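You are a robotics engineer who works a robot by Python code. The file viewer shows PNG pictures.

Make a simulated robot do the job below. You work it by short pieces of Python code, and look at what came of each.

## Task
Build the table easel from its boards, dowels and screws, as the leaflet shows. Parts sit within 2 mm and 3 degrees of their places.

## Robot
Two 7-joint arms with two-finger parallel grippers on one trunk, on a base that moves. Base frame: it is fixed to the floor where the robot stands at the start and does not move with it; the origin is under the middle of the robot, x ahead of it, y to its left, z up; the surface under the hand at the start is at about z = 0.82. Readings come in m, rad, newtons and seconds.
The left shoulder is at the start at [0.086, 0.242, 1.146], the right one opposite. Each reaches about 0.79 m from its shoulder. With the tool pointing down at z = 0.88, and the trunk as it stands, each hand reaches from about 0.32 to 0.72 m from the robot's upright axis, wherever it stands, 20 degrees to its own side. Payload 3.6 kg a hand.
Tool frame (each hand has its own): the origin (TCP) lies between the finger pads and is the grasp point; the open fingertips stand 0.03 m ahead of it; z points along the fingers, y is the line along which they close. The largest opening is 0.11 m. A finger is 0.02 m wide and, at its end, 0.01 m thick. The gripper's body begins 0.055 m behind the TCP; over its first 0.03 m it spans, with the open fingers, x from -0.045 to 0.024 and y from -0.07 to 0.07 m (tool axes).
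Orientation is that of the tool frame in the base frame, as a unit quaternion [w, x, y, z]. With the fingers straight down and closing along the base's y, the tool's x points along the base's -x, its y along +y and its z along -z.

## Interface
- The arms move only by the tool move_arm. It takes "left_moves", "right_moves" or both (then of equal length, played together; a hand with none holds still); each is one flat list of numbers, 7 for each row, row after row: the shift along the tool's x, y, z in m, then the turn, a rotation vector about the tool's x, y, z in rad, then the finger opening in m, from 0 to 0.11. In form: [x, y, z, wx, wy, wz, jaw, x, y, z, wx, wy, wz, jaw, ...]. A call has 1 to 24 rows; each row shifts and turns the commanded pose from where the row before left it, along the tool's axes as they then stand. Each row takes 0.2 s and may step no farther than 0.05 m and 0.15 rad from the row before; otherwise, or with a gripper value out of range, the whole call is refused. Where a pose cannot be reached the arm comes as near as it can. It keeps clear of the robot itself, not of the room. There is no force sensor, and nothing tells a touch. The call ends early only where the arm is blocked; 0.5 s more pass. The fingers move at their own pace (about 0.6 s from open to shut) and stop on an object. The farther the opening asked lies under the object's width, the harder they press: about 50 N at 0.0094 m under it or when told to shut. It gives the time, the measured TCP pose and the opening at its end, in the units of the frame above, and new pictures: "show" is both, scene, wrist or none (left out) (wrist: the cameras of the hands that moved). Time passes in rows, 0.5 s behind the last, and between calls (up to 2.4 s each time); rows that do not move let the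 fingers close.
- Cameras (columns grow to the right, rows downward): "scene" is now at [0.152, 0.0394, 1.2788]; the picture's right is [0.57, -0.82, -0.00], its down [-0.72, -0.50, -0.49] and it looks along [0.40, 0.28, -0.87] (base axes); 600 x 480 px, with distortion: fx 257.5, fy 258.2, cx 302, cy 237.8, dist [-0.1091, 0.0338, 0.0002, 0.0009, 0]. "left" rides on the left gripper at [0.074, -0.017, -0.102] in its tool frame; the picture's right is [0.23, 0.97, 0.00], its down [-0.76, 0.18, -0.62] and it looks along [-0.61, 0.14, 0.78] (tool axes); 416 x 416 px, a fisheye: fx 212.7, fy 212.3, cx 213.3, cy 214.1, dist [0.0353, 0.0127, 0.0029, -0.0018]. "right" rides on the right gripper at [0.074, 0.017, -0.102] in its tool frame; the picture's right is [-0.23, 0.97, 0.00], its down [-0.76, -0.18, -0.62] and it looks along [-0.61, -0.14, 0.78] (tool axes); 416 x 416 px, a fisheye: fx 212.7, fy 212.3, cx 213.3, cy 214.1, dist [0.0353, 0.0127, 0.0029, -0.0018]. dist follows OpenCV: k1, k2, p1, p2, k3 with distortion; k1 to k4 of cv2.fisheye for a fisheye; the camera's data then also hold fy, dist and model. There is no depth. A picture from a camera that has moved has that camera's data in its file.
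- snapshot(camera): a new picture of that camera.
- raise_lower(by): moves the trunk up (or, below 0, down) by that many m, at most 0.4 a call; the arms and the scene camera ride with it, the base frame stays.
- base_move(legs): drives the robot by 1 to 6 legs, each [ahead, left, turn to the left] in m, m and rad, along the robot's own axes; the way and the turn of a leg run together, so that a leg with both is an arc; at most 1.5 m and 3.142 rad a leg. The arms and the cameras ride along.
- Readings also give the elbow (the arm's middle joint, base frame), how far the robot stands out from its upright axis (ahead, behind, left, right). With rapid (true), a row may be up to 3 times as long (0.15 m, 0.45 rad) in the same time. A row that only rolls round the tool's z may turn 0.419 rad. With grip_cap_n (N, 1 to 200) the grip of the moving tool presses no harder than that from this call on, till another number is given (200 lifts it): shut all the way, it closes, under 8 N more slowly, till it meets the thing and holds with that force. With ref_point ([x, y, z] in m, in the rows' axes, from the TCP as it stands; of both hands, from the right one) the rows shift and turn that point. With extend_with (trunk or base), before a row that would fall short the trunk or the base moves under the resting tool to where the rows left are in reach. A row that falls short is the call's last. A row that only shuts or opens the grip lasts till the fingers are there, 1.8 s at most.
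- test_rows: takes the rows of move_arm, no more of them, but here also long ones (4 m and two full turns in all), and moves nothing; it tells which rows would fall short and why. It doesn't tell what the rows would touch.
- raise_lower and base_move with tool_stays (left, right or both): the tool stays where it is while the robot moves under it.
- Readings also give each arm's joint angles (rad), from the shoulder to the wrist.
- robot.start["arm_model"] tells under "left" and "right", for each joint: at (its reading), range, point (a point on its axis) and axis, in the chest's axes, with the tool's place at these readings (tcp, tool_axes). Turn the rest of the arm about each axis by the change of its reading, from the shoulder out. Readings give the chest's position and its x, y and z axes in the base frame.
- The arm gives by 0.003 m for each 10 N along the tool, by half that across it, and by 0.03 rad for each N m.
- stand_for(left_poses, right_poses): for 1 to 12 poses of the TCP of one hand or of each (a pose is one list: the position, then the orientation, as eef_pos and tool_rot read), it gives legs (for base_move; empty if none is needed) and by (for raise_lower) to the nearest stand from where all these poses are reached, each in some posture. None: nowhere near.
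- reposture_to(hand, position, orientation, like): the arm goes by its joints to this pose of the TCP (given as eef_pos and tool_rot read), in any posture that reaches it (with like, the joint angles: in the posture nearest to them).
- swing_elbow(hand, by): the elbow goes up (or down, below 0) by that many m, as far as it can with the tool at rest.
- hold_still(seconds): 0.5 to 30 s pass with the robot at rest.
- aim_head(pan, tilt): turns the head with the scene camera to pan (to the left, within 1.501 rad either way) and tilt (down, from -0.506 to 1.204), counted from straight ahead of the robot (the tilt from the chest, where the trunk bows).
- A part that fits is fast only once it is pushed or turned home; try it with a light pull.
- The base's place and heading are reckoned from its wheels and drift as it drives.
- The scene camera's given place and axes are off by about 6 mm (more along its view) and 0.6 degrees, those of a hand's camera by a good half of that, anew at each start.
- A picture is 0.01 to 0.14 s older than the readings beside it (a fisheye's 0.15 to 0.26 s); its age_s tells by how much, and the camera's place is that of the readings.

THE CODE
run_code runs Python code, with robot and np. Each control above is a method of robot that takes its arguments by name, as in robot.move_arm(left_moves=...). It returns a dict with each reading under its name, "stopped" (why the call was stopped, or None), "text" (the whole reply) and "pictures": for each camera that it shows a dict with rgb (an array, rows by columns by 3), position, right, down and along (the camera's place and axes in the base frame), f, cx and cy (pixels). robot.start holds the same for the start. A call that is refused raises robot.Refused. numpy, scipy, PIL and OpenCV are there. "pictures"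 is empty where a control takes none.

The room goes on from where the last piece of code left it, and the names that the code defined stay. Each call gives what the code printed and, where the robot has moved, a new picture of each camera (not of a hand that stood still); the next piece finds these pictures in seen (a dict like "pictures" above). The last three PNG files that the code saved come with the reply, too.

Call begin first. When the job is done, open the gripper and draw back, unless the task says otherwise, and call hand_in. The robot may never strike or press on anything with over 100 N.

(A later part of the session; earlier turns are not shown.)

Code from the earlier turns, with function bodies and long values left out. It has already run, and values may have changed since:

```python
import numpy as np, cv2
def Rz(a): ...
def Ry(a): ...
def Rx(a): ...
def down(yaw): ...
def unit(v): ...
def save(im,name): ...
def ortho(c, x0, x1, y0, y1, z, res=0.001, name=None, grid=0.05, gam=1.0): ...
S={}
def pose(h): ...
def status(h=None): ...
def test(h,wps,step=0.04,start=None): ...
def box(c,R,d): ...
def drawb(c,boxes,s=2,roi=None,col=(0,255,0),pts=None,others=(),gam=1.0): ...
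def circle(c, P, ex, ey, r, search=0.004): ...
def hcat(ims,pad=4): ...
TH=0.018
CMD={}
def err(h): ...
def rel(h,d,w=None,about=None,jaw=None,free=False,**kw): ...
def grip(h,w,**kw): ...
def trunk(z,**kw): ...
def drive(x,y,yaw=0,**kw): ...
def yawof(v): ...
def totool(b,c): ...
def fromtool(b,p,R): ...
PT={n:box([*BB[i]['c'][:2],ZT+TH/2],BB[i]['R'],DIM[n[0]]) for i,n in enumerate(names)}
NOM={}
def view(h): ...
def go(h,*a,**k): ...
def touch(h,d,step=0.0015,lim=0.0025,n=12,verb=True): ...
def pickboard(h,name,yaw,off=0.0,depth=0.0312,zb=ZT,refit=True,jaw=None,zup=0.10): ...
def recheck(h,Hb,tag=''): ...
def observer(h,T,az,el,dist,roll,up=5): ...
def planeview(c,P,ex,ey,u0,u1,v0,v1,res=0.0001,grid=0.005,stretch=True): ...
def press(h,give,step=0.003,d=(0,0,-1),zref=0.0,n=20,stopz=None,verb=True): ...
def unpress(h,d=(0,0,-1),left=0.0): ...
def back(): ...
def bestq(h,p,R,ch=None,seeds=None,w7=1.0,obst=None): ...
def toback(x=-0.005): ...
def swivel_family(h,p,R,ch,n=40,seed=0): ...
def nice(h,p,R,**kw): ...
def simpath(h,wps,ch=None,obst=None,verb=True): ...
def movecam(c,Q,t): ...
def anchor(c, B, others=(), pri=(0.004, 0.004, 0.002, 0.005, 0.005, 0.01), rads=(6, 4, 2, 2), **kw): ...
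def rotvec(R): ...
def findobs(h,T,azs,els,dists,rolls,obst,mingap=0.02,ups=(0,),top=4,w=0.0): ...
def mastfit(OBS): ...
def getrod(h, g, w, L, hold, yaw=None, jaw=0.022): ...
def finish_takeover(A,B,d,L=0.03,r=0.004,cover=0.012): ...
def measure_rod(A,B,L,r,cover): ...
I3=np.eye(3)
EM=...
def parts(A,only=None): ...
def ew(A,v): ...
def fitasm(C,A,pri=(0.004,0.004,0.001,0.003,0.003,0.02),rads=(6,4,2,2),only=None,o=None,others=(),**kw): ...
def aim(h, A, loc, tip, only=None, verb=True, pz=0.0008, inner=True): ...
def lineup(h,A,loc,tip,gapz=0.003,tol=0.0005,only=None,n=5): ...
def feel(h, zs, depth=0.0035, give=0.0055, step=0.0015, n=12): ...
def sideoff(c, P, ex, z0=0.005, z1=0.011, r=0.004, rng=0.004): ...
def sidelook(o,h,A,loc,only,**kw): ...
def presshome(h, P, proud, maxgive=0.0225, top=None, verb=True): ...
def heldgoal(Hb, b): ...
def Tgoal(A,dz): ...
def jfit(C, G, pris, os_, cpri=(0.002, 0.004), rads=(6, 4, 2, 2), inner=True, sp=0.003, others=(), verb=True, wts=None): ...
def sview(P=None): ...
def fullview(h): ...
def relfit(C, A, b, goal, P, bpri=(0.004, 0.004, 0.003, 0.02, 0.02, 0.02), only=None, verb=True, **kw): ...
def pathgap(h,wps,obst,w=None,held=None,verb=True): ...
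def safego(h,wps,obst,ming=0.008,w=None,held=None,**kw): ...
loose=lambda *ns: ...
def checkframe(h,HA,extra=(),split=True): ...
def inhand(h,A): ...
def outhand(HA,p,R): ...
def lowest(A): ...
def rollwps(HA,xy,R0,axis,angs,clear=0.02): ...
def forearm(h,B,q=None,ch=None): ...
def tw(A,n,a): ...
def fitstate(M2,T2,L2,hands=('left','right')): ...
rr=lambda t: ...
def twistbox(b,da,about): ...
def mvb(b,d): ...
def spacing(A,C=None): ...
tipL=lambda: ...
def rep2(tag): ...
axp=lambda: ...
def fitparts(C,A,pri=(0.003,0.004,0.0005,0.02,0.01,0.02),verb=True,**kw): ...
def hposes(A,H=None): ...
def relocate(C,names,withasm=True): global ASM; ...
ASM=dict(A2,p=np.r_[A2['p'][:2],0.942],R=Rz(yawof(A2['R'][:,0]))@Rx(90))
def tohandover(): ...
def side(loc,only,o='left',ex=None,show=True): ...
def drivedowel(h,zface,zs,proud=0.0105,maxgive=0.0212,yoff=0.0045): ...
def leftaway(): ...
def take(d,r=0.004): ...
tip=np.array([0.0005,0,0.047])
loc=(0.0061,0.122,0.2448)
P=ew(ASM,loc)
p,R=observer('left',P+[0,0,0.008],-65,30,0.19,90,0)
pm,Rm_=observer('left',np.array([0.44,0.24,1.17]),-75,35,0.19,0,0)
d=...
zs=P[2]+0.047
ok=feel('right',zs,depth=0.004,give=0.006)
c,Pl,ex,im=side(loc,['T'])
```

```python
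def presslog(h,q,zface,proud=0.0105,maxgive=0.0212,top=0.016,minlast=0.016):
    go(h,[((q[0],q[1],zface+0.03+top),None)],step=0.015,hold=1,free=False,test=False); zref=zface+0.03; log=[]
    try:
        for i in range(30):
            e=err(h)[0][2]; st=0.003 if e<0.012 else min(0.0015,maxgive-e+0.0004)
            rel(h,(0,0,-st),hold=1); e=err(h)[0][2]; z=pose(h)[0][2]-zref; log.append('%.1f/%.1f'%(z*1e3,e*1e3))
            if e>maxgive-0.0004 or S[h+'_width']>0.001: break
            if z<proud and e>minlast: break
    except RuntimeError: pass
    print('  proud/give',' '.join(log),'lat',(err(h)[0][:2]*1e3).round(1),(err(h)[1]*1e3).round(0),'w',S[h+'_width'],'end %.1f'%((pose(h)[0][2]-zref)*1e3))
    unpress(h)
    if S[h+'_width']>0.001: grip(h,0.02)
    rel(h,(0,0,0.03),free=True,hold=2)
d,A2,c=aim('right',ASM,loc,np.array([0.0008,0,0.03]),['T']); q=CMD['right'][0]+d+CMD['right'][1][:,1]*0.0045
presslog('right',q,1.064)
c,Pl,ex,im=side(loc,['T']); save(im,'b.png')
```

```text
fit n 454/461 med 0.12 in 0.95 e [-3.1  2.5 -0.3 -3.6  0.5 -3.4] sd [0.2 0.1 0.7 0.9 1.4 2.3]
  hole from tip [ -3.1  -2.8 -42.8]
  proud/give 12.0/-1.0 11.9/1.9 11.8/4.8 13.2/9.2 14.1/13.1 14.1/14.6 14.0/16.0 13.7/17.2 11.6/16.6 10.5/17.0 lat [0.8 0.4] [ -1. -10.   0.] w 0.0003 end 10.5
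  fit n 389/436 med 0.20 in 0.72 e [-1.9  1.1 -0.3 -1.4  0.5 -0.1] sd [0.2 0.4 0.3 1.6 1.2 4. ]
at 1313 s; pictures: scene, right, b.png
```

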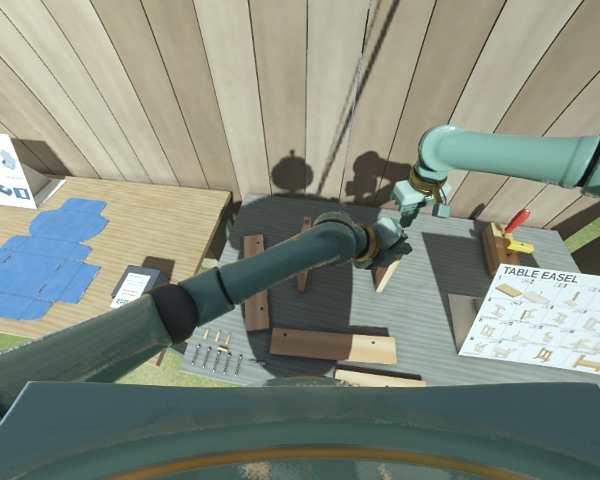

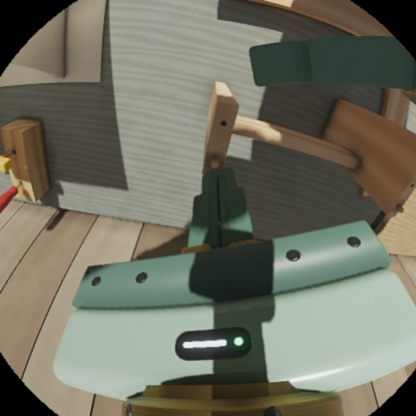

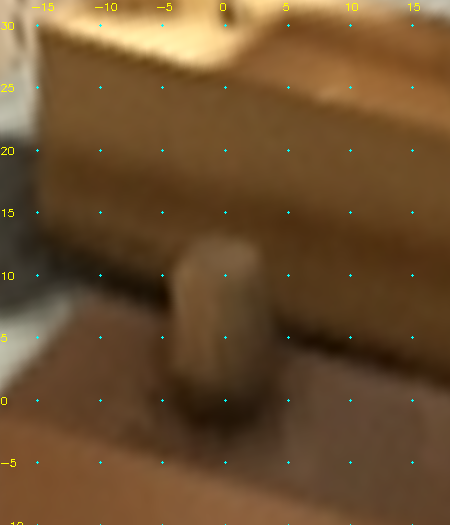

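```python
presslog('right',q,1.064,proud=0.0102,maxgive=0.0195,top=0.014,minlast=0.0185)
c,Pl,ex,im=side(loc,['T']); save(im,'b.png')
```

```text
proud/give 11.6/0.6 11.5/3.5 11.3/6.3 11.3/9.3 11.0/12.0 11.0/15.0 11.0/16.5 10.6/17.6 9.9/18.4 9.4/19.4 lat [1.1 1.1] [ -2. -25.  -2.] w 0.0003 end 9.4
  fit n 385/439 med 0.52 in 0.55 e [ 3.2  1.   0.5 -1.9  9.5  7.7] sd [0.2 0.4 0.3 1.7 1.4 4.2]
at 1323 s; pictures: scene, b.png
```

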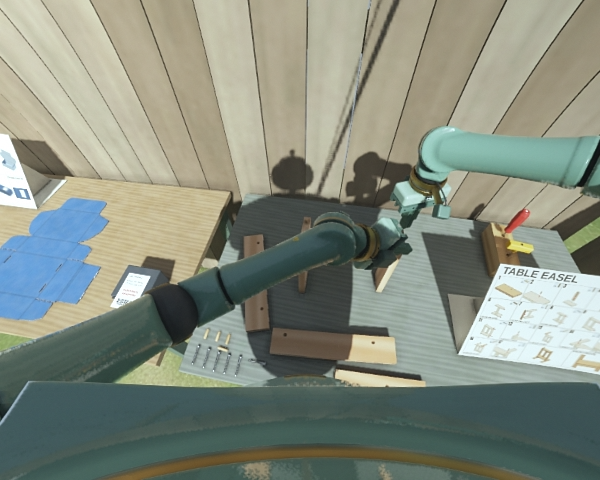

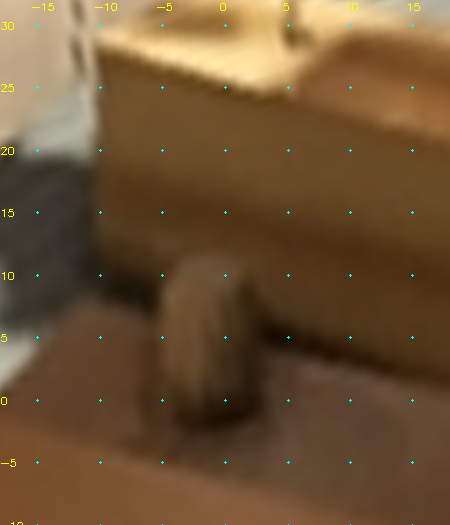

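```python
p=CMD['right'][0]; go('right',[(p+[-0.03,-0.02,0.06],None,0.06)],step=0.03,hold=2)
C=[fullview('left'),fullview('right'),sview()]
B,C2=fitparts(C,ASM,pri=(0.005,0.004,0.001,0.02,0.05,0.02),rads=(8,5,3,2,2))
save(hcat([drawb(C2[0],B,2,gam=0.8),drawb(C2[1],B,2,gam=0.8)]),'a.png')
```

```text
jfit v0g1:54/0.16 v0g2:236/0.13 v1g0:50/0.06 v1g1:182/0.12 v1g2:313/0.12 v2g0:55/0.14 v2g2:64/0.11
  L in easel frame [-0.7 -0.  -1.6] turn [ 2.  2. -7.]
  M in easel frame [ 0.1 -0.1  0. ] turn [-1.  4. 22.]
  T in easel frame [ 0.7  0.5 -0.2] turn [ -2.   8. -27.]
at 1324 s; pictures: scene, right, a.png
```

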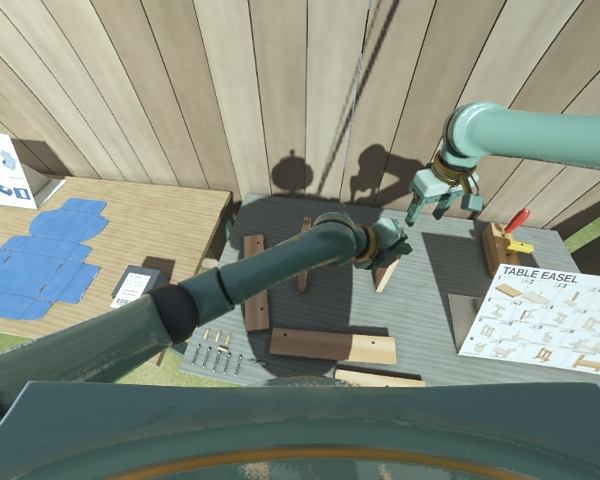

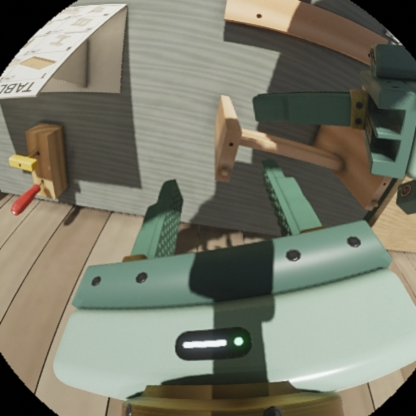

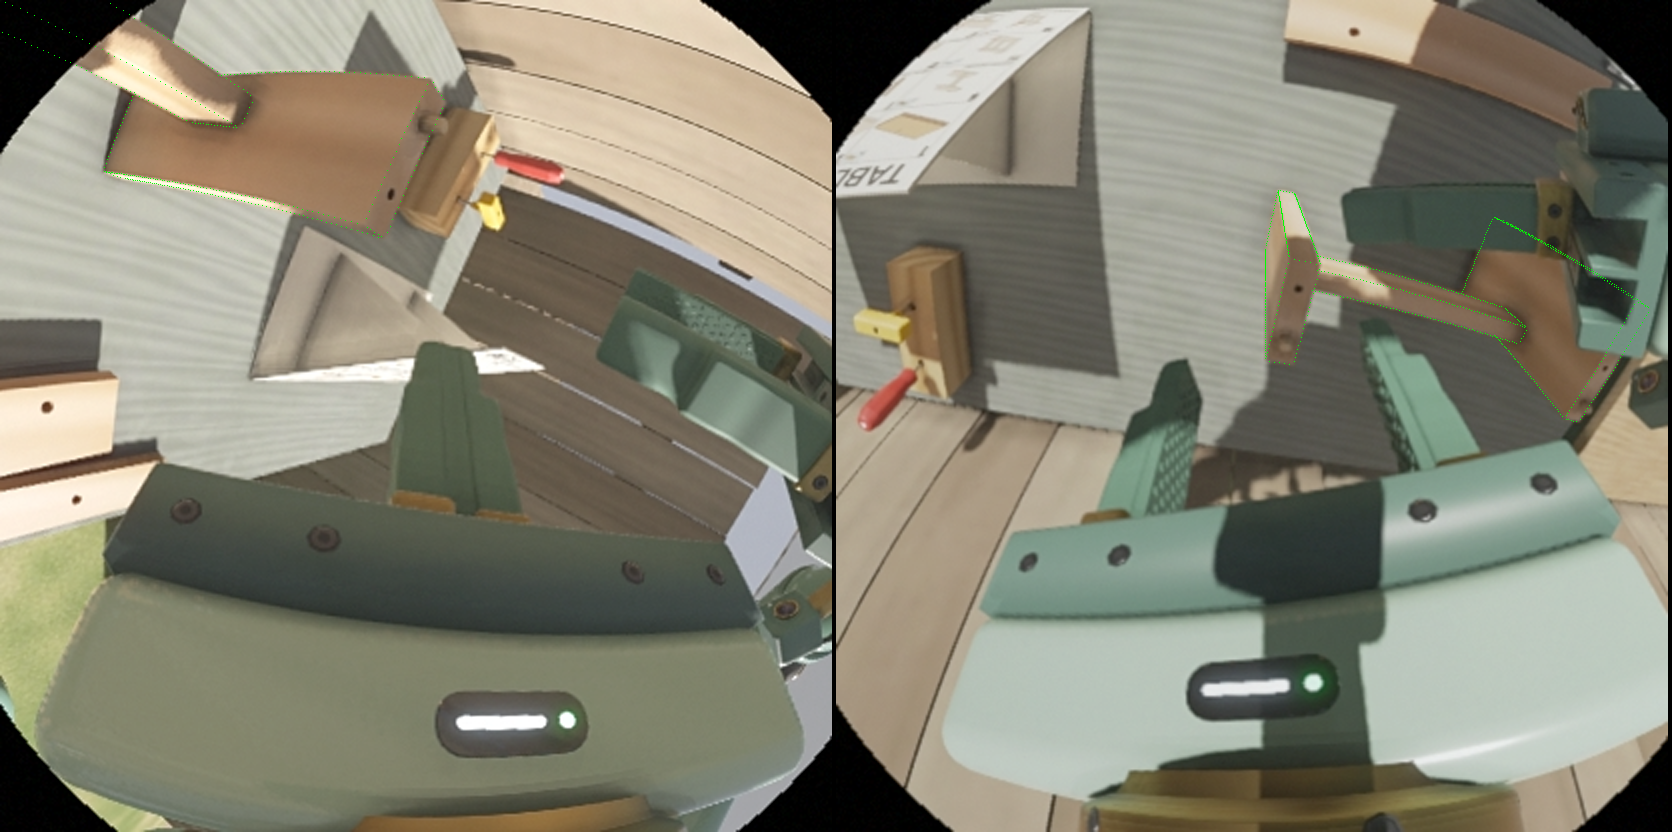

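```python
Tb=B[2]; Ptop=Tb['c']+Tb['R']@[-0.004,0.122,0]; R=down(0)
safego('right',[(Ptop+[0,0,0.06],R,0.0),(Ptop+[0,0,0.034],R)],parts(ASM,['L']),w=0.0,step=0.02,hold=2)
touch('right',(0,0,-1),step=0.0012,lim=0.0025); 
rel('right',(-0.0055,0,0),step=0.002,hold=1); press('right',0.007,step=0.002); print(err('right'))
def tilts(hands=('left','right')):
    C=[fullview(h) for h in hands]+[sview()]; return fitparts(C,ASM,pri=(0.005,0.004,0.001,0.02,0.05,0.02),rads=(8,5,3,2,2))
B,C2=tilts()
```

```text
path: parts 0.180 other hand -0.005 table 0.249 arm 0.067 ik 0.0003 [ 1.46  0.7  -1.93  1.51  1.87 -1.34  1.37]
Traceback (most recent call last):
  File "code188", line 2, in <module>
    safego('right',[(Ptop+[0,0,0.06],R,0.0),(Ptop+[0,0,0.034],R)],parts(ASM,['L']),w=0.0,step=0.02,hold=2)
    ~~~~~~^^^^^^^^^^^^^^^^^^^^^^^^^^^^^^^^^^^^^^^^^^^^^^^^^^^^^^^^^^^^^^^^^^^^^^^^^^^^^^^^^^^^^^^^^^^^^^^^
RuntimeError: too near
at 1324 s; pictures: none, as the robot has not moved
```

```python
p,Rl=CMD['left']; safego('left',[(p+[-0.005,0.045,0.01],None)],parts(ASM))
R=down(20)
safego('right',[(Ptop+[0,0,0.06],R,0.0),(Ptop+[0,0,0.034],R)],parts(ASM,['L']),w=0.0,step=0.02,hold=2)
touch('right',(0,0,-1),step=0.0012,lim=0.0025); 
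rel('right',(-0.0055,0,0),step=0.002,hold=1); press('right',0.007,step=0.002); print(err('right'))
def tilts(hands=('left','right')):
    C=[fullview(h) for h in hands]+[sview()]; return fitparts(C,ASM,pri=(0.005,0.004,0.001,0.02,0.05,0.02),rads=(8,5,3,2,2))
B,C2=tilts()
```

```text
path: parts 0.059 other hand 0.034 table 0.291 arm 0.135 ik 0.0000 [ 0.66  0.12 -1.13  1.56  1.04 -0.82 -1.58]
  path: parts 0.179 other hand 0.027 table 0.249 arm 0.092 ik 0.0002 [ 1.43  0.71 -1.89  1.51  1.86 -1.36  1.03]
  touch 5 [0.5062 0.0574 1.0949] give 3.3
  (z,give) 1094.3/4.7 1094.3/6.7 lat [-2.3  0.4]
(array([-0.0023,  0.0004,  0.0067]), array([ 0.0012, -0.0016, -0.0019]))
  jfit v0g1:91/0.18 v0g2:259/0.21 v1g0:79/0.07 v1g1:189/0.16 v1g2:239/0.13 v2g0:58/0.16 v2g1:11/0.18 v2g2:130/0.13
  L in easel frame [-1.8  0.1 -1.7] turn [-2. -3. -1.]
  M in easel frame [-2.4 -0.1  0.3] turn [-12. -10.  34.]
  T in easel frame [-2.9  0.2 -0.6] turn [-1.  5. -1.]
at 1332 s; pictures: scene, right, left
```

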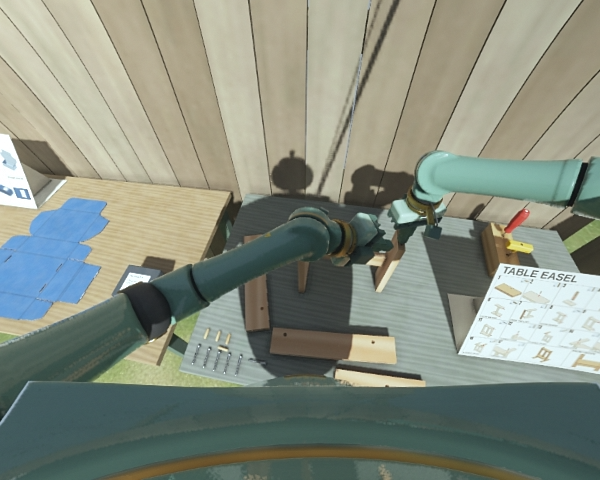

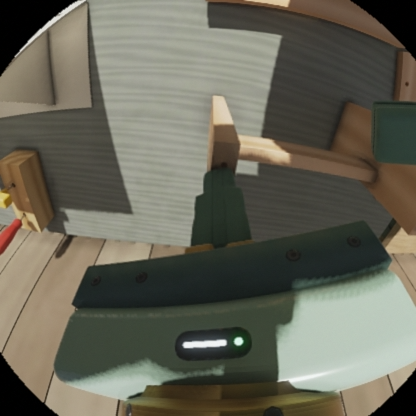

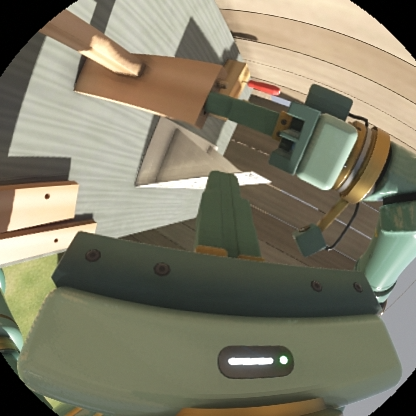

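```python
unpress('right'); rel('right',(0,0,0.05),free=True,step=0.02); go('right',[((0.40,-0.02,1.24),down(10),0.0)],step=0.035)
leftaway(); drive(0.005,0.19,0); trunk(1.42)
go('left',[((0.33,0.44,1.03),down(0),0.096)],hold=2); relocate(view('left'),['U1','U2'])
HbU=pickboard('left','U2',17.6,off=0.0,depth=0.0312,zup=0.08)
rel('left',(0,0,0.03),step=0.01,hold=2,free=True); HbU=recheck('left',HbU,'lifted')
c=view('left'); b=fromtool(HbU,c['tp'],c['tR']); P=b['c']+b['R']@[-0.110,-0.017,TH/2]
P2,sc,im=circle(c,P,b['R'][:,0],b['R'][:,1],0.005); print('hole local',((P2-b['c'])@b['R']*1e3).round(2),sc)
save(drawb(c,[b],2),'a.png'); save(im,'b.png'); print(b['d'])
```

```text
path: parts 0.097 other hand 0.125 table 0.270 arm 0.153 ik 0.0000 [ 1.05  0.85 -1.47  2.12  1.69 -1.81  1.68]
  fit n 250/261 med 0.11 in 0.95 e [-1.   0.7  0.3  0.3 -0.3 -3.6] sd [0.1 0.1 0.6 1.9 2.  1.1]
  fit n 114/114 med 0.05 in 1.00 e [ 0.1 -0.2  0.6  0.3 -0.5 -3.8] sd [3.8 1.2 0.4 3.  2.7 1.2]
 at [0.4544 0.4621 0.8511] grip 0.0675
 in hand [-0.6 -0.3 22.4]
 in hand lifted 0.0675 [-0.6 -0.3 22.4] turned [ 0. -1.  0.]
hole local [-114.   -20.9    9. ] 0.44152531027793884
[0.343 0.068 0.018]
at 1352 s; pictures: scene, right, left, a.png, b.png
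```

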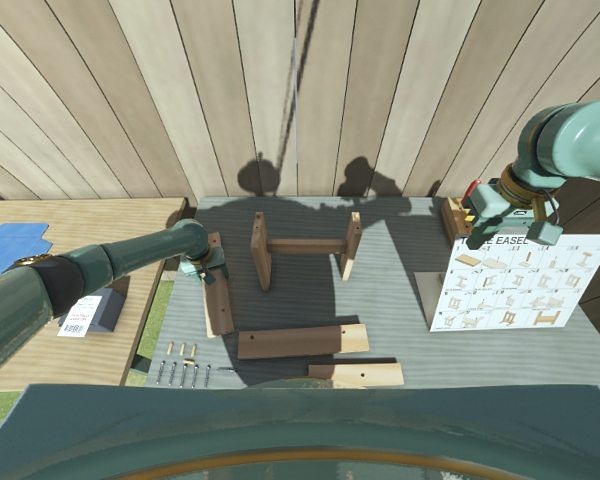

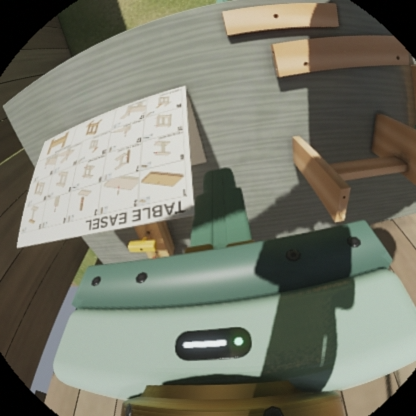

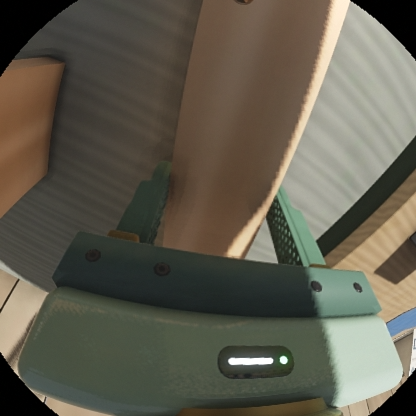

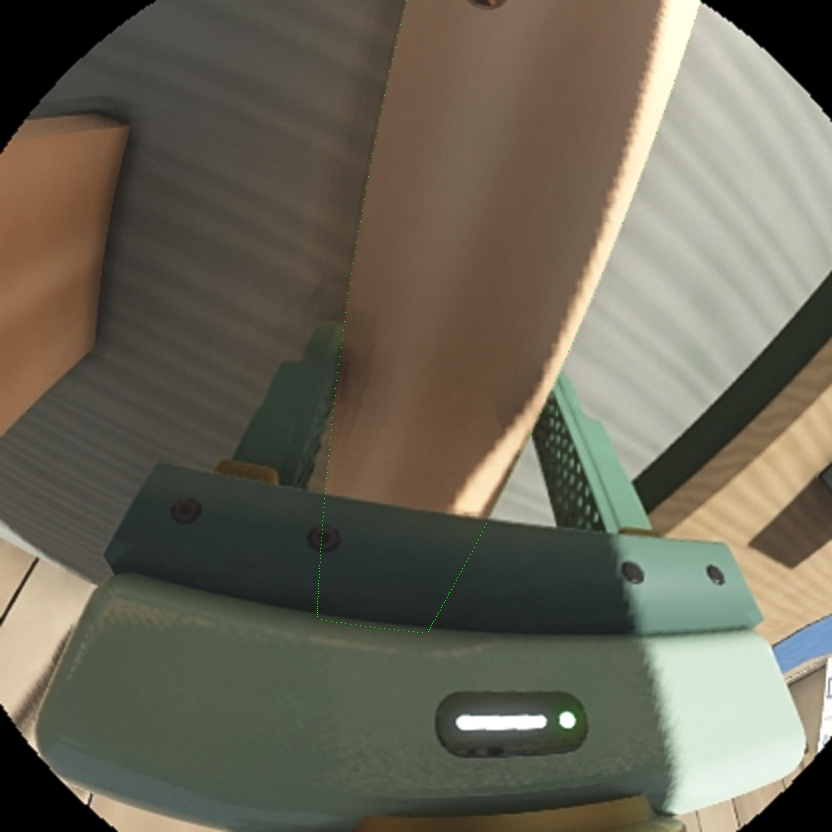

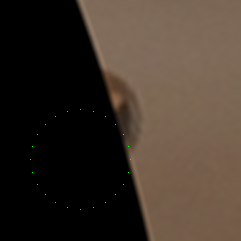

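```python
EM['UL']=box((-0.0109,0.131,0.110),I3,(0.0678,TH,0.343)); EM['UR']=box((-0.0109,-0.131,0.110),I3,(0.0678,TH,0.343))
RU=np.array([[0,0,1],[1,0,0],[0,1,0.]]).T   # board axes in the easel frame: x up the upright, y to the back, z outward
def Ugoal(A,dz): return box(ew(A,(-0.0109,0.131+dz,0.110)),A['R']@RU,HbU['d'])
cs=sview(); cr=fullview('right'); A2=fitasm([cr],ASM,pri=(0.005,0.005,0.0005,0.002,0.002,0.02),only=['L','T'],inner=True); ASM=dict(A2,p=np.r_[A2['p'][:2],0.942],R=Rz(yawof(A2['R'][:,0]))@Rx(90)); print(ASM['p'],yawof(ASM['R'][:,0]))
pg,Rg=heldgoal(HbU,Ugoal(ASM,0.020)); print(pg,Rg.round(3))
p=CMD['left'][0]
go('left',[((p[0],p[1],1.145),None)],step=0.02,hold=1)
wp=[((0.47,0.30,1.145),down(-45)),(pg+[0,0,0.02],Rg),(pg,Rg)]
safego('left',wp,parts(ASM),held=[HbU],step=0.018,rstep=0.06,hold=3)
HbU=recheck('left',HbU)
PL=ew(ASM,(0.0061,0.122,0)); PTt=ew(ASM,(0.0061,0.122,0.2448)); obst=parts(ASM)+[Ugoal(ASM,0.02),Ugoal(ASM,0)]+loose('U1','F1','F2')
o=findobs('right',PTt+[0,0,0.01],(20,40,60,80),(-8,),(0.17,0.21),(-120,-90,-60,60,90,120),obst,ups=(0,10),top=8,mingap=0.02)
```

```text
fit n 206/230 med 0.09 in 0.98 e [ 0.   0.4  0.1 -0.7 -0.2 -2.9] sd [0.5 0.4 0.5 1.5 1.7 2.3]
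[0.5176 0.3029 0.942 ] 0.09000189940816337
[0.5072 0.1934 1.1154] [[-0.001  1.    -0.001]
 [ 1.     0.001  0.003]
 [ 0.003 -0.001 -1.   ]]
  path: parts 0.020 other hand 0.176 table 0.264 arm 0.190 ik 0.0003 [ 1.22  0.05 -1.33  1.08  1.77 -1.93  0.04]
 in hand  0.0675 [-0.6 -0.3 22.3] turned [-0. -2.  0.]
(np.float64(0.19), 20, -8, 0.17, 120, 0, np.float64(0.04), array([ 0.5,  0.7, -1.4,  1.3,  1.1,  1.1,  1.3]))
(np.float64(0.14), 20, -8, 0.17, 90, 0, np.float64(0.029), array([-0. ,  0.4, -0.3,  1.4,  0.1,  0.5,  1.6]))
(np.float64(0.11), 60, -8, 0.17, -90, 0, np.float64(0.024), array([ 0.9,  0.9, -1.8,  1.5, -2. , -1.1,  1.9]))
(np.float64(0.07), 20, -8, 0.17, 60, 0, np.float64(0.033), array([-0.1,  0. ,  0.1,  1.6, -1.3,  0.6,  2.1]))
(0.07, 40, -8, 0.21, -60, 0, np.float64(0.044), array([ 0.7,  1. , -1.7,  1.9, -1.5, -1. ,  1.8]))
(np.float64(0.06), 20, -8, 0.21, 120, 0, np.float64(0.038), array([ 0.5,  0.7, -1.5,  1.4,  1.1,  1.3,  1.2]))
(np.float64(0.02), 20, -8, 0.21, 120, 10, np.float64(0.03), array([ 0.3,  0.7, -1.2,  1.3,  0.7,  1.1,  1.5]))
(np.float64(0.01), 20, -8, 0.21, 90, 0, np.float64(0.028), array([-0.1,  0.4, -0.3,  1.5,  0. ,  0.5,  1.6]))
at 1363 s; pictures: scene, left
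```

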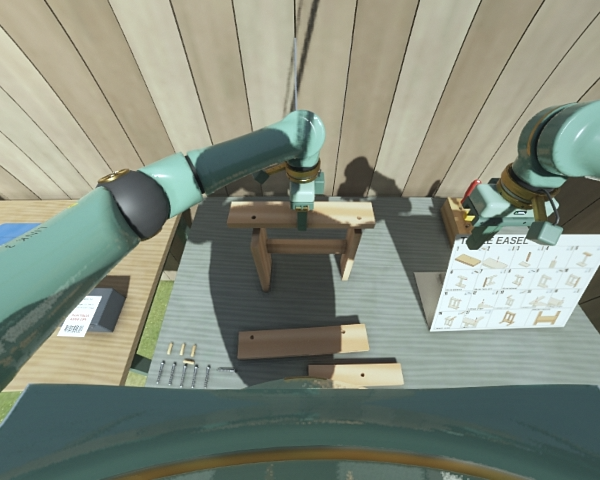

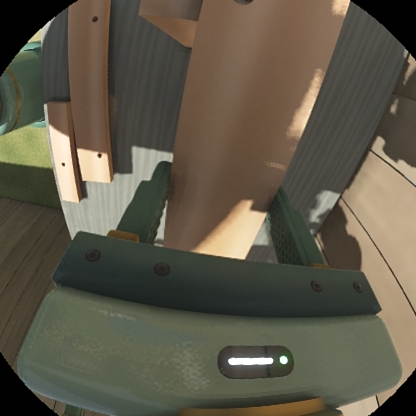

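```python
for az,roll,dist in((25,90,0.18),(30,120,0.18),(40,90,0.18),(40,120,0.18),(45,-90,0.19),(60,-90,0.18)):
    p,R=observer('right',PTt+[0,0,0.01],az,-7,dist,roll,0); print(az,roll,p.round(3),end='')
    pathgap('right',[((0.36,-0.06,1.22),observer('right',PTt,az,45,dist,roll if roll>0 else 180,0)[1]),(p+[-0.04,0,0.06],R),(p,R)],obst)
```

```text
25 90 [ 0.487 -0.041  1.047]  path: parts 0.008 other hand 0.174 table 0.155 arm 0.021 ik 0.0251 [-0.06  0.16  0.02  1.44 -1.    0.67  2.36]
30 120 [ 0.49  -0.025  1.013]  path: parts 0.003 other hand 0.169 table 0.105 arm 0.000 ik 0.0176 [ 0.09  0.44 -0.47  1.23 -0.15  0.71  2.31]
40 90 [ 0.514 -0.047  1.047]  path: parts -0.007 other hand 0.173 table 0.155 arm -0.006 ik 0.0010 [ 0.16  0.43 -0.28  1.18 -0.74  0.87  2.27]
40 120 [ 0.505 -0.03   1.013]  path: parts -0.034 other hand 0.169 table 0.105 arm -0.037 ik 0.0009 [ 0.25  0.5  -0.6   1.05 -0.3   0.91  2.45]
45 -90 [0.409 0.047 1.08 ]  path: parts 0.036 other hand 0.099 table 0.188 arm 0.083 ik 0.1360 [-0.17  0.41 -0.3   1.72  2.61 -0.6   2.73]
60 -90 [0.42  0.026 1.082]  path: parts 0.029 other hand 0.111 table 0.189 arm 0.037 ik 0.0003 [ 0.03  0.6  -0.45  1.54  2.83 -0.9   2.86]
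at 1363 s; pictures: none, as the robot has not moved
```

```python
def front(pc,pitch=58,yaw=0,h='right'):
    R=Rz(yaw)@Ry(-pitch)@down(0); return np.array(pc)-R@NOM[h][0],R
pa,Ra=front((0.30,0.03,1.05),58,25); pb,Rb=front((0.31,0.19,1.05),58,15); print(pa,pb)
pathgap('right',[((0.38,-0.02,1.18),Rz(20)@Ry(-30)@down(0)),(pa,Ra)],obst,w=0.11); pathgap('right',[((0.38,-0.02,1.18),Rz(20)@Ry(-30)@down(0)),(pa,Ra),(pb,Rb)],obst,w=0.11)
test('right',[((0.38,-0.02,1.18),Rz(20)@Ry(-30)@down(0)),(pa,Ra),(pb,Rb)]);
```

```text
[0.4212 0.0675 1.0587] [0.4359 0.2058 1.0587]
  path: parts 0.007 other hand 0.069 table 0.199 arm 0.157 ik 0.0000 [ 0.79  0.82 -1.6   2.06  0.   -1.04  1.73]
  path: parts -0.005 other hand 0.034 table 0.199 arm 0.120 ik 0.0000 [ 0.71  0.3  -1.49  1.79  0.16 -1.49  1.82]
5 every row is in reach
at 1363 s; pictures: scene
```

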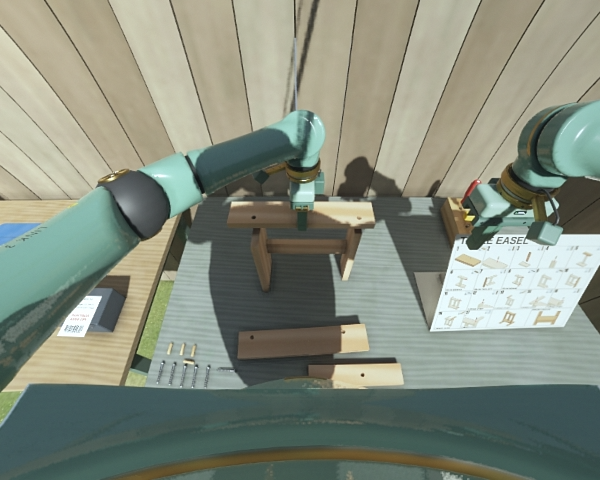

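```python
pa,Ra=front((0.275,0.01,1.05),60,25); pb,Rb=front((0.28,0.17,1.05),60,10)
safego('right',[((0.36,-0.02,1.18),Rz(20)@Ry(-30)@down(0),0.11),(pb,Rb)],obst,w=0.11,step=0.03,hold=3); cb=fullview('right')
safego('right',[(pa,Ra)],obst,w=0.11,step=0.03,hold=3); ca=fullview('right')
cl=fullview('left'); cs=sview(); bU=fromtool(HbU,*pose('left')); Pm=(PL+PTt)/2
d,w,A2,bU2,C2=relfit([ca,cb,cl,cs],ASM,bU,lambda A:Ugoal(A,0.020),Pm+[0,0,0.02],only=['L','T'],others=parts(ASM,['M']),bpri=(0.003,0.005,0.003,0.01,0.01,0.02),rads=(8,5,3,2,2))
save(hcat([drawb(C2[0],parts(A2)+[bU2],3,(60,60,360,300)),drawb(C2[1],parts(A2)+[bU2],3,(60,60,360,300))]),'a.png')
```

```text
path: parts 0.026 other hand 0.048 table 0.198 arm 0.154 ik 0.0019 [ 0.85  0.36 -1.74  1.92  0.25 -1.75  2.18]
  path: parts 0.023 other hand 0.051 table 0.198 arm 0.157 ik 0.0000 [ 1.06  0.86 -2.    2.14 -0.13 -1.16  2.09]
  jfit v0g0:471/0.10 v0g1:108/0.09 v1g0:344/0.13 v1g1:64/0.10 v2g0:95/0.06 v2g1:64/0.08 v3g0:200/0.11 v3g1:172/0.13
  to goal [-1.  -4.2  1.3] turn [ 5.5 -2.8  0.5] sd [0.5 0.3 0.3 1.6 2.7 3.1]
at 1369 s; pictures: scene, right, a.png
```

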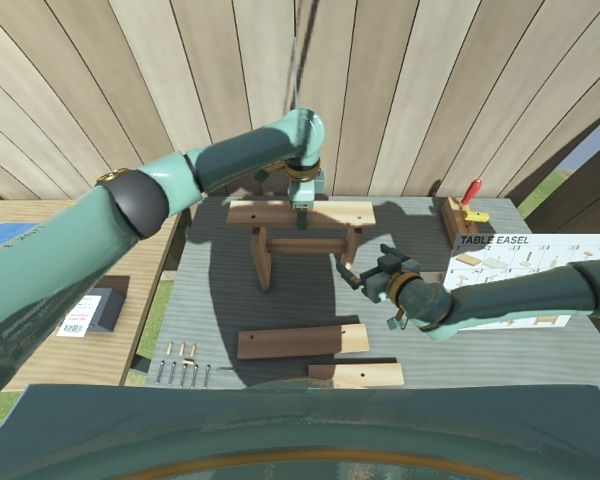

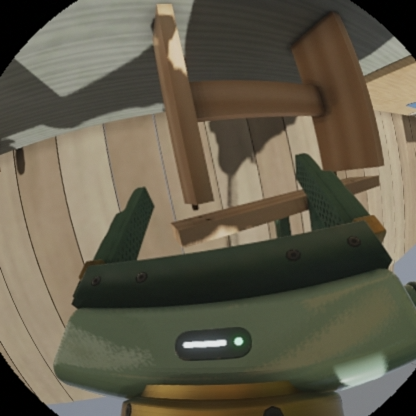

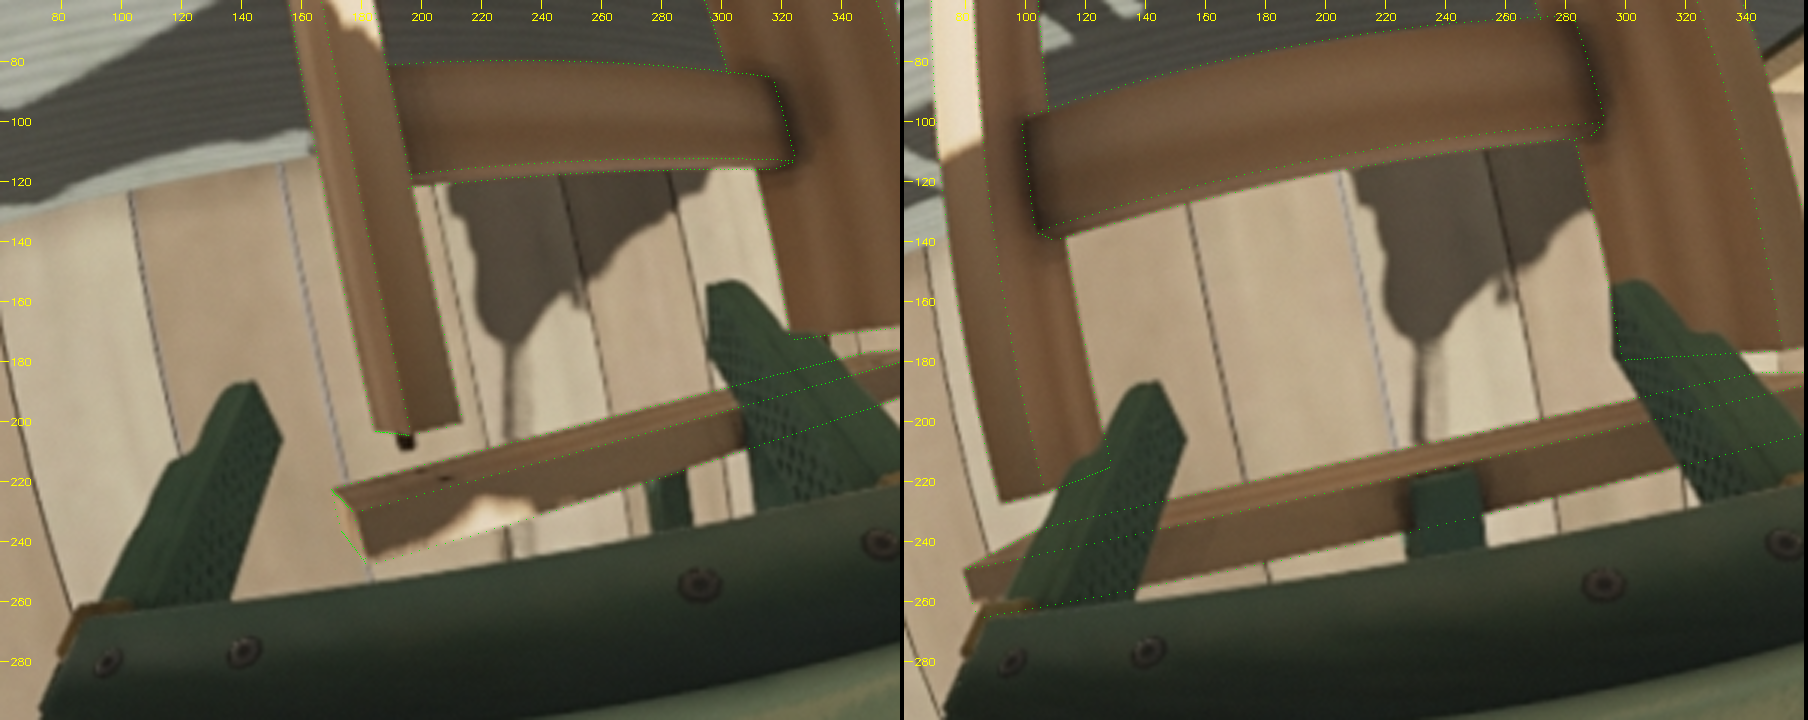

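```python
rel('left',d+[0,0,-0.006],w=w*[1,0.5,1],about=Pm+[0,0,0.02],hold=3,step=0.01)
HbU=totool(bU2,C2[2]); print(HbU['c']*1e3)
def lookU(gapz,only=('L','T'),hand_='left',other='right',goal=None,Hb=None,show=True):
    ca=fullview(other); cl=fullview(hand_); cs=sview(); bU=fromtool(Hb or HbU,*pose(hand_))
    d,w,A2,bU2,C2=relfit([ca,cl,cs],ASM,bU,lambda A:(goal or Ugoal)(A,gapz),Pm+[0,0,gapz],only=list(only),others=parts(ASM,[n for n in ASM['has'] if n not in only]),bpri=(0.003,0.003,0.003,0.01,0.01,0.02),rads=(5,3,2,2))
    return d,w,A2,bU2,C2
d,w,A2,bU2,C2=lookU(0.014)
Pd=ew(A2,(0.0061,0.122,0.2448)); v=Pd-C2[0]['position']; ex=unit(np.cross(v,[0,0,1])); print(ex)
save(planeview(C2[0],Pd,ex,(0,0,1),-0.03,0.03,-0.008,0.03,0.00008),'b.png')
```

```text
[ 3.654   0.5341 22.3177]
  jfit v0g0:451/0.10 v0g1:131/0.09 v1g0:91/0.04 v1g1:62/0.07 v2g0:195/0.10 v2g1:173/0.12
  to goal [-0.5 -0.  -0.4] turn [ 5.1 -3.3  1.5] sd [0.6 0.3 0.3 1.7 3.2 3.3]
[ 0.2104 -0.9776  0.    ]
at 1370 s; pictures: scene, left, b.png
```

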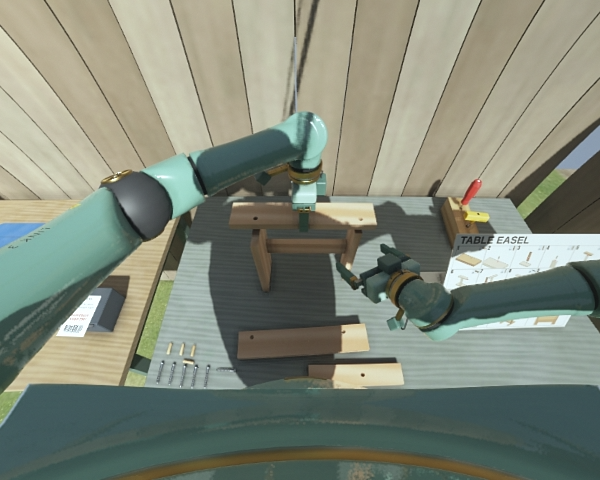

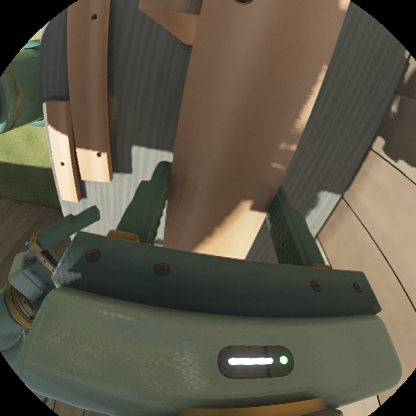

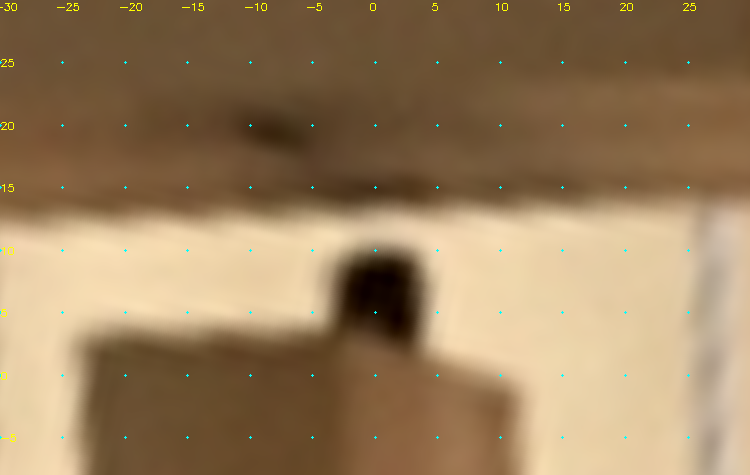

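```python
rel('left',(d[0],d[1],-0.0015),w=w*[0.8,0.6,0.6],about=Pm+[0,0,0.014],hold=3)
d,w,A2,bU2,C2=lookU(0.0125)
gap0=0.0125-d[2]; z0=pose('left')[0][2]; zhome=z0-gap0; zs=zhome+0.0102
if np.hypot(d[0],d[1])>0.0006: rel('left',(d[0]*0.8,d[1]*0.8,0),hold=2)
ok=feel('left',zs,depth=0.004,give=0.007); print(ok,err('left'))
d,w,A2,bU2,C2=lookU(0.0)
save(planeview(C2[0],Pd,ex,(0,0,1),-0.03,0.03,-0.008,0.03,0.00008),'b.png')
```

```text
jfit v0g0:466/0.09 v0g1:133/0.11 v1g0:91/0.04 v1g1:62/0.06 v2g0:191/0.12 v2g1:171/0.09
  to goal [0.  0.4 0.2] turn [-4.2 -5.4 -0.6] sd [0.6 0.3 0.3 1.7 3.2 3.5]
  depth/give -0.3/-0.9 -0.3/0.6 2.4/-0.6 3.4/-0.1 3.6/1.2 4.8/1.5
True (array([0.    , 0.0018, 0.0015]), array([-0.0071, -0.0033,  0.0011]))
  jfit v0g0:431/0.11 v0g1:150/0.16 v1g0:90/0.04 v1g1:62/0.06 v2g0:196/0.11 v2g1:160/0.16
  to goal [-0.5 -0.7 -7.1] turn [ 0.8  0.2 -2.6] sd [0.6 0.3 0.3 1.5 3.3 3.4]
at 1375 s; pictures: scene, left, b.png
```

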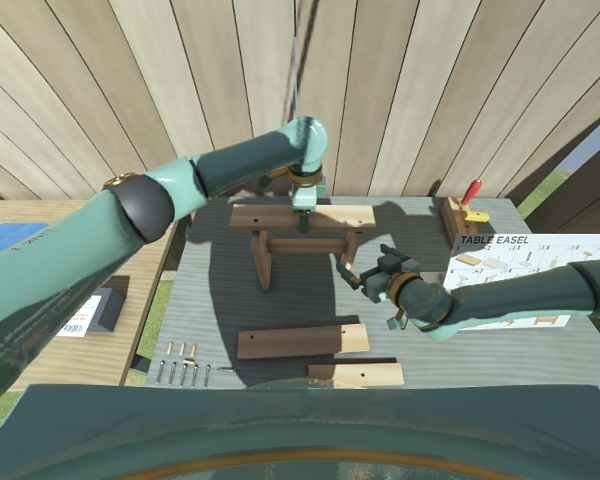

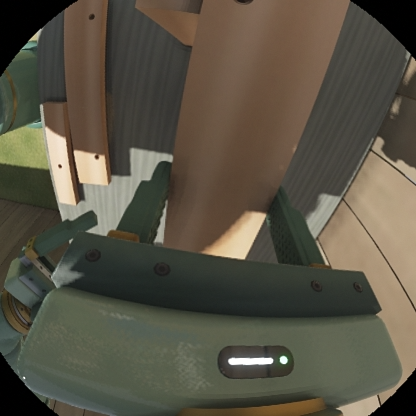

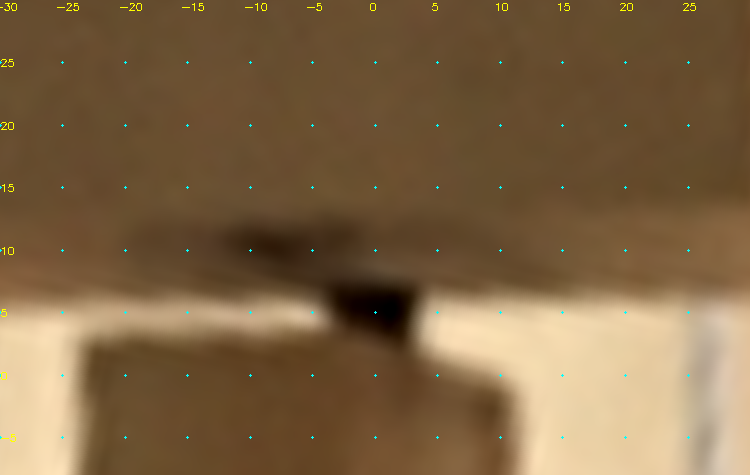

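```python
zh=pose('left')[0][2]-0.0071
press('left',0.0165,step=0.002,zref=zh)
HbU2=recheck('left',HbU)
d,w,A2,bU2,C2=lookU(0.0,Hb=HbU2)
save(planeview(C2[0],Pd,ex,(0,0,1),-0.03,0.03,-0.008,0.03,0.00008),'b.png')
```

```text
(z,give) 6.7/3.1 6.4/4.8 6.2/6.6 5.2/7.6 4.6/9.0 4.1/10.5 3.6/12.0 3.6/14.0 3.3/15.7 2.9/16.6 lat [0.2 0.8]
 in hand  0.0675 [ 3.7 -0.3 22.6] turned [-0.  3.  1.]
  jfit v0g0:418/0.10 v0g1:147/0.10 v1g0:91/0.04 v1g1:64/0.05 v2g0:157/0.10 v2g1:154/0.13
  to goal [-0.5 -0.9  0.1] turn [ 2.2  5.7 -4.7] sd [0.6 0.3 0.5 1.8 3.3 3.6]
at 1380 s; pictures: scene, left, b.png
```

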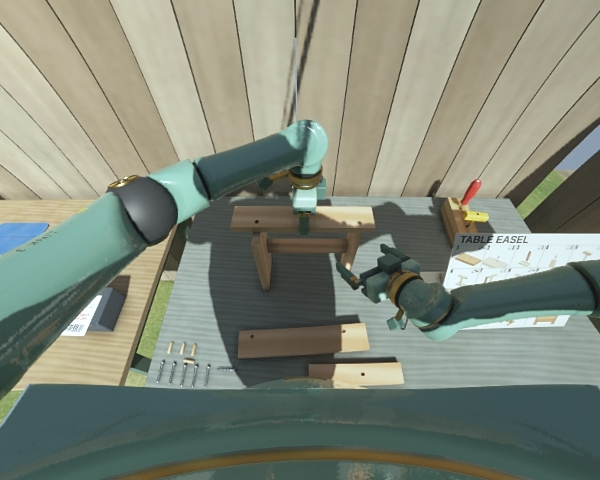

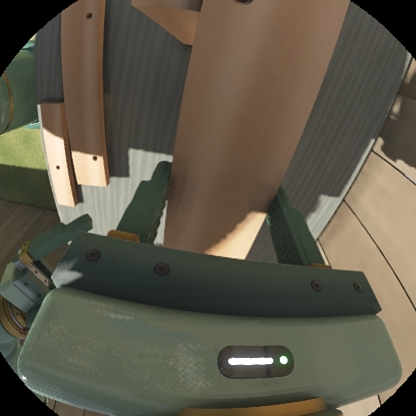

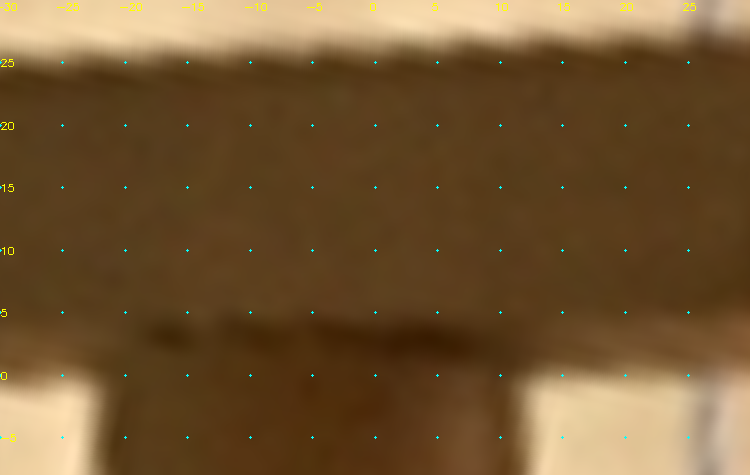

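```python
unpress('left'); grip('left',0.096); rel('left',(0,0,0.06),step=0.02,free=True)
ASM=dict(A2,p=np.r_[A2['p'][:2],0.942],R=Rz(yawof(A2['R'][:,0]))@Rx(90),has=['L','M','T','UL']); PT.pop('U2',None)
def tap(h,q,zface,R,give=0.016):
    go(h,[((q[0],q[1],zface+0.06),R,0.0)],step=0.03,hold=1); go(h,[((q[0],q[1],zface+0.034),R)],step=0.015,hold=1,free=False)
    press(h,give,step=0.0025,zref=zface+0.03); unpress(h); rel(h,(0,0,0.05),step=0.025,free=True)
tap('left',ew(ASM,(0,0.14,0)),1.082,down(-30))
d,w,A2,bU2,C2=(None,)*5
C=[fullview('right'),fullview('left'),sview()]; B,C2=fitparts(C,ASM,pri=(0.003,0.003,0.001,0.01,0.02,0.01),rads=(5,3,2,2))
go('left',[((0.42,0.42,1.18),down(0))],step=0.035)
p=CMD['right'][0]; safego('right',[((0.36,0.0,1.19),Rz(20)@Ry(-30)@down(0)),((0.47,0.04,1.19),down(10))],parts(ASM),step=0.03)
tap('right',ew(ASM,(0,0.14,0.2448)),1.082,down(10))
```

```text
(z,give) 1.6/0.1 1.4/2.4 1.3/4.8 1.3/7.3 0.4/8.9 -0.0/11.0 -0.0/13.5 -0.0/16.0 lat [0.7 0.2]
  jfit v0g0:172/0.11 v0g1:185/0.18 v0g2:254/0.13 v0g3:144/0.15 v1g0:137/0.11 v1g2:174/0.45 v1g3:248/0.61 v2g0:124/0.10 v2g1:128/0.17 v2g2:39/0.07 v2g3:204/0.09
  L in easel frame [ 0.5  0.2 -1.3] turn [ 2. -4.  2.]
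  M in easel frame [-0.5  0.5 -0.3] turn [-4. -3. 18.]
  T in easel frame [ 1.1 -1.3 -0. ] turn [-1. -0. 12.]
  UL in easel frame [-1.   0.5 -1. ] turn [-6. -7.  2.]
  path: parts 0.036 other hand 0.247 table 0.224 arm 0.201 ik 0.0045 [ 1.8   0.53 -1.98  1.67  2.16 -1.49  1.34]
  (z,give) 2.2/0.7 2.1/3.1 2.1/5.6 2.1/8.1 1.7/10.2 0.8/11.8 0.7/14.2 0.7/16.5 lat [ 0.2 -1.6]
at 1405 s; pictures: scene, right, left
```

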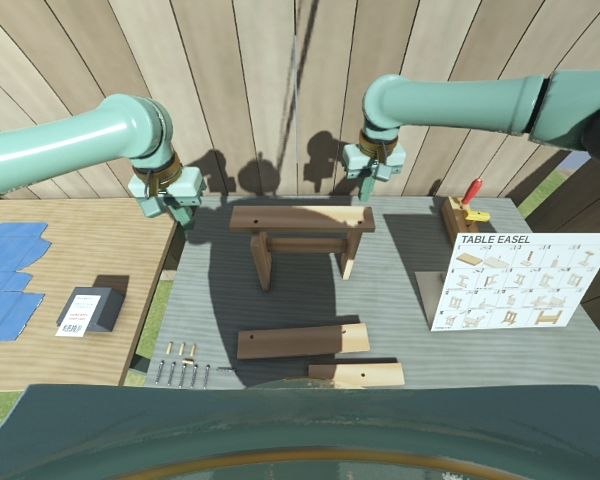

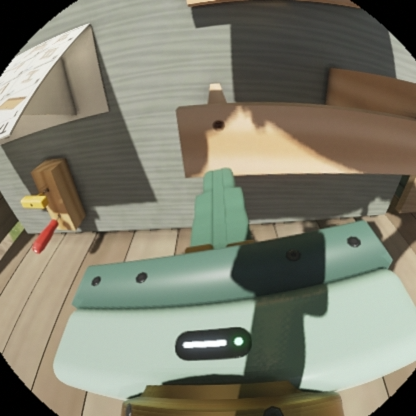

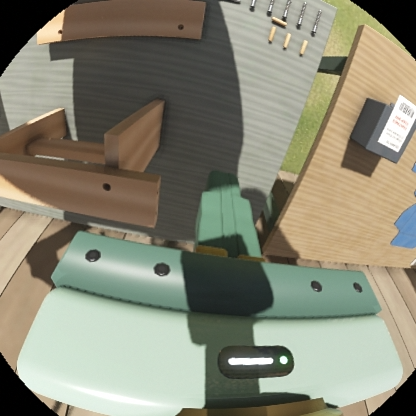

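```python
go('right',[((0.40,-0.02,1.24),down(10),0.022)],step=0.035); go('left',[((0.33,0.44,1.15),down(0),0.022)],step=0.035)
trunk(1.45); drive(0.0,0.22,10)
go('left',[((0.30,0.40,1.02),down(0))],hold=2); relocate(view('left'),['U1','F1'])
c=fullview('left'); A2=fitasm([c],ASM,pri=(0.005,0.005,0.0005,0.002,0.002,0.02),inner=True); print(A2['p'],yawof(A2['R'][:,0]))
SS=[(0.185,y) for y in(0.44,0.472,0.503,0.535,0.568)]
test('left',[((0.197,0.44,0.92),down(0)),((0.173,0.44,0.85),down(0))])
save(ortho(c,0.14,0.29,0.35,0.60,0.824,0.00025,grid=0.025),'a.png')
```

```text
fit n 157/157 med 0.07 in 0.99 e [ 0.7 -0.2  0.   0.1 -0.   3.4] sd [0.2 0.2 0.6 2.  2.  1.3]
  fit n 62/68 med 0.06 in 0.94 e [-0.3  0.2  0.1 -0.2 -0.  -3.8] sd [0.9 0.8 0.5 1.9 2.  4.1]
[0.5176 0.3026 0.942 ] -0.19134879436063476
2 every row is in reach
at 1413 s; pictures: scene, right, left, a.png
```

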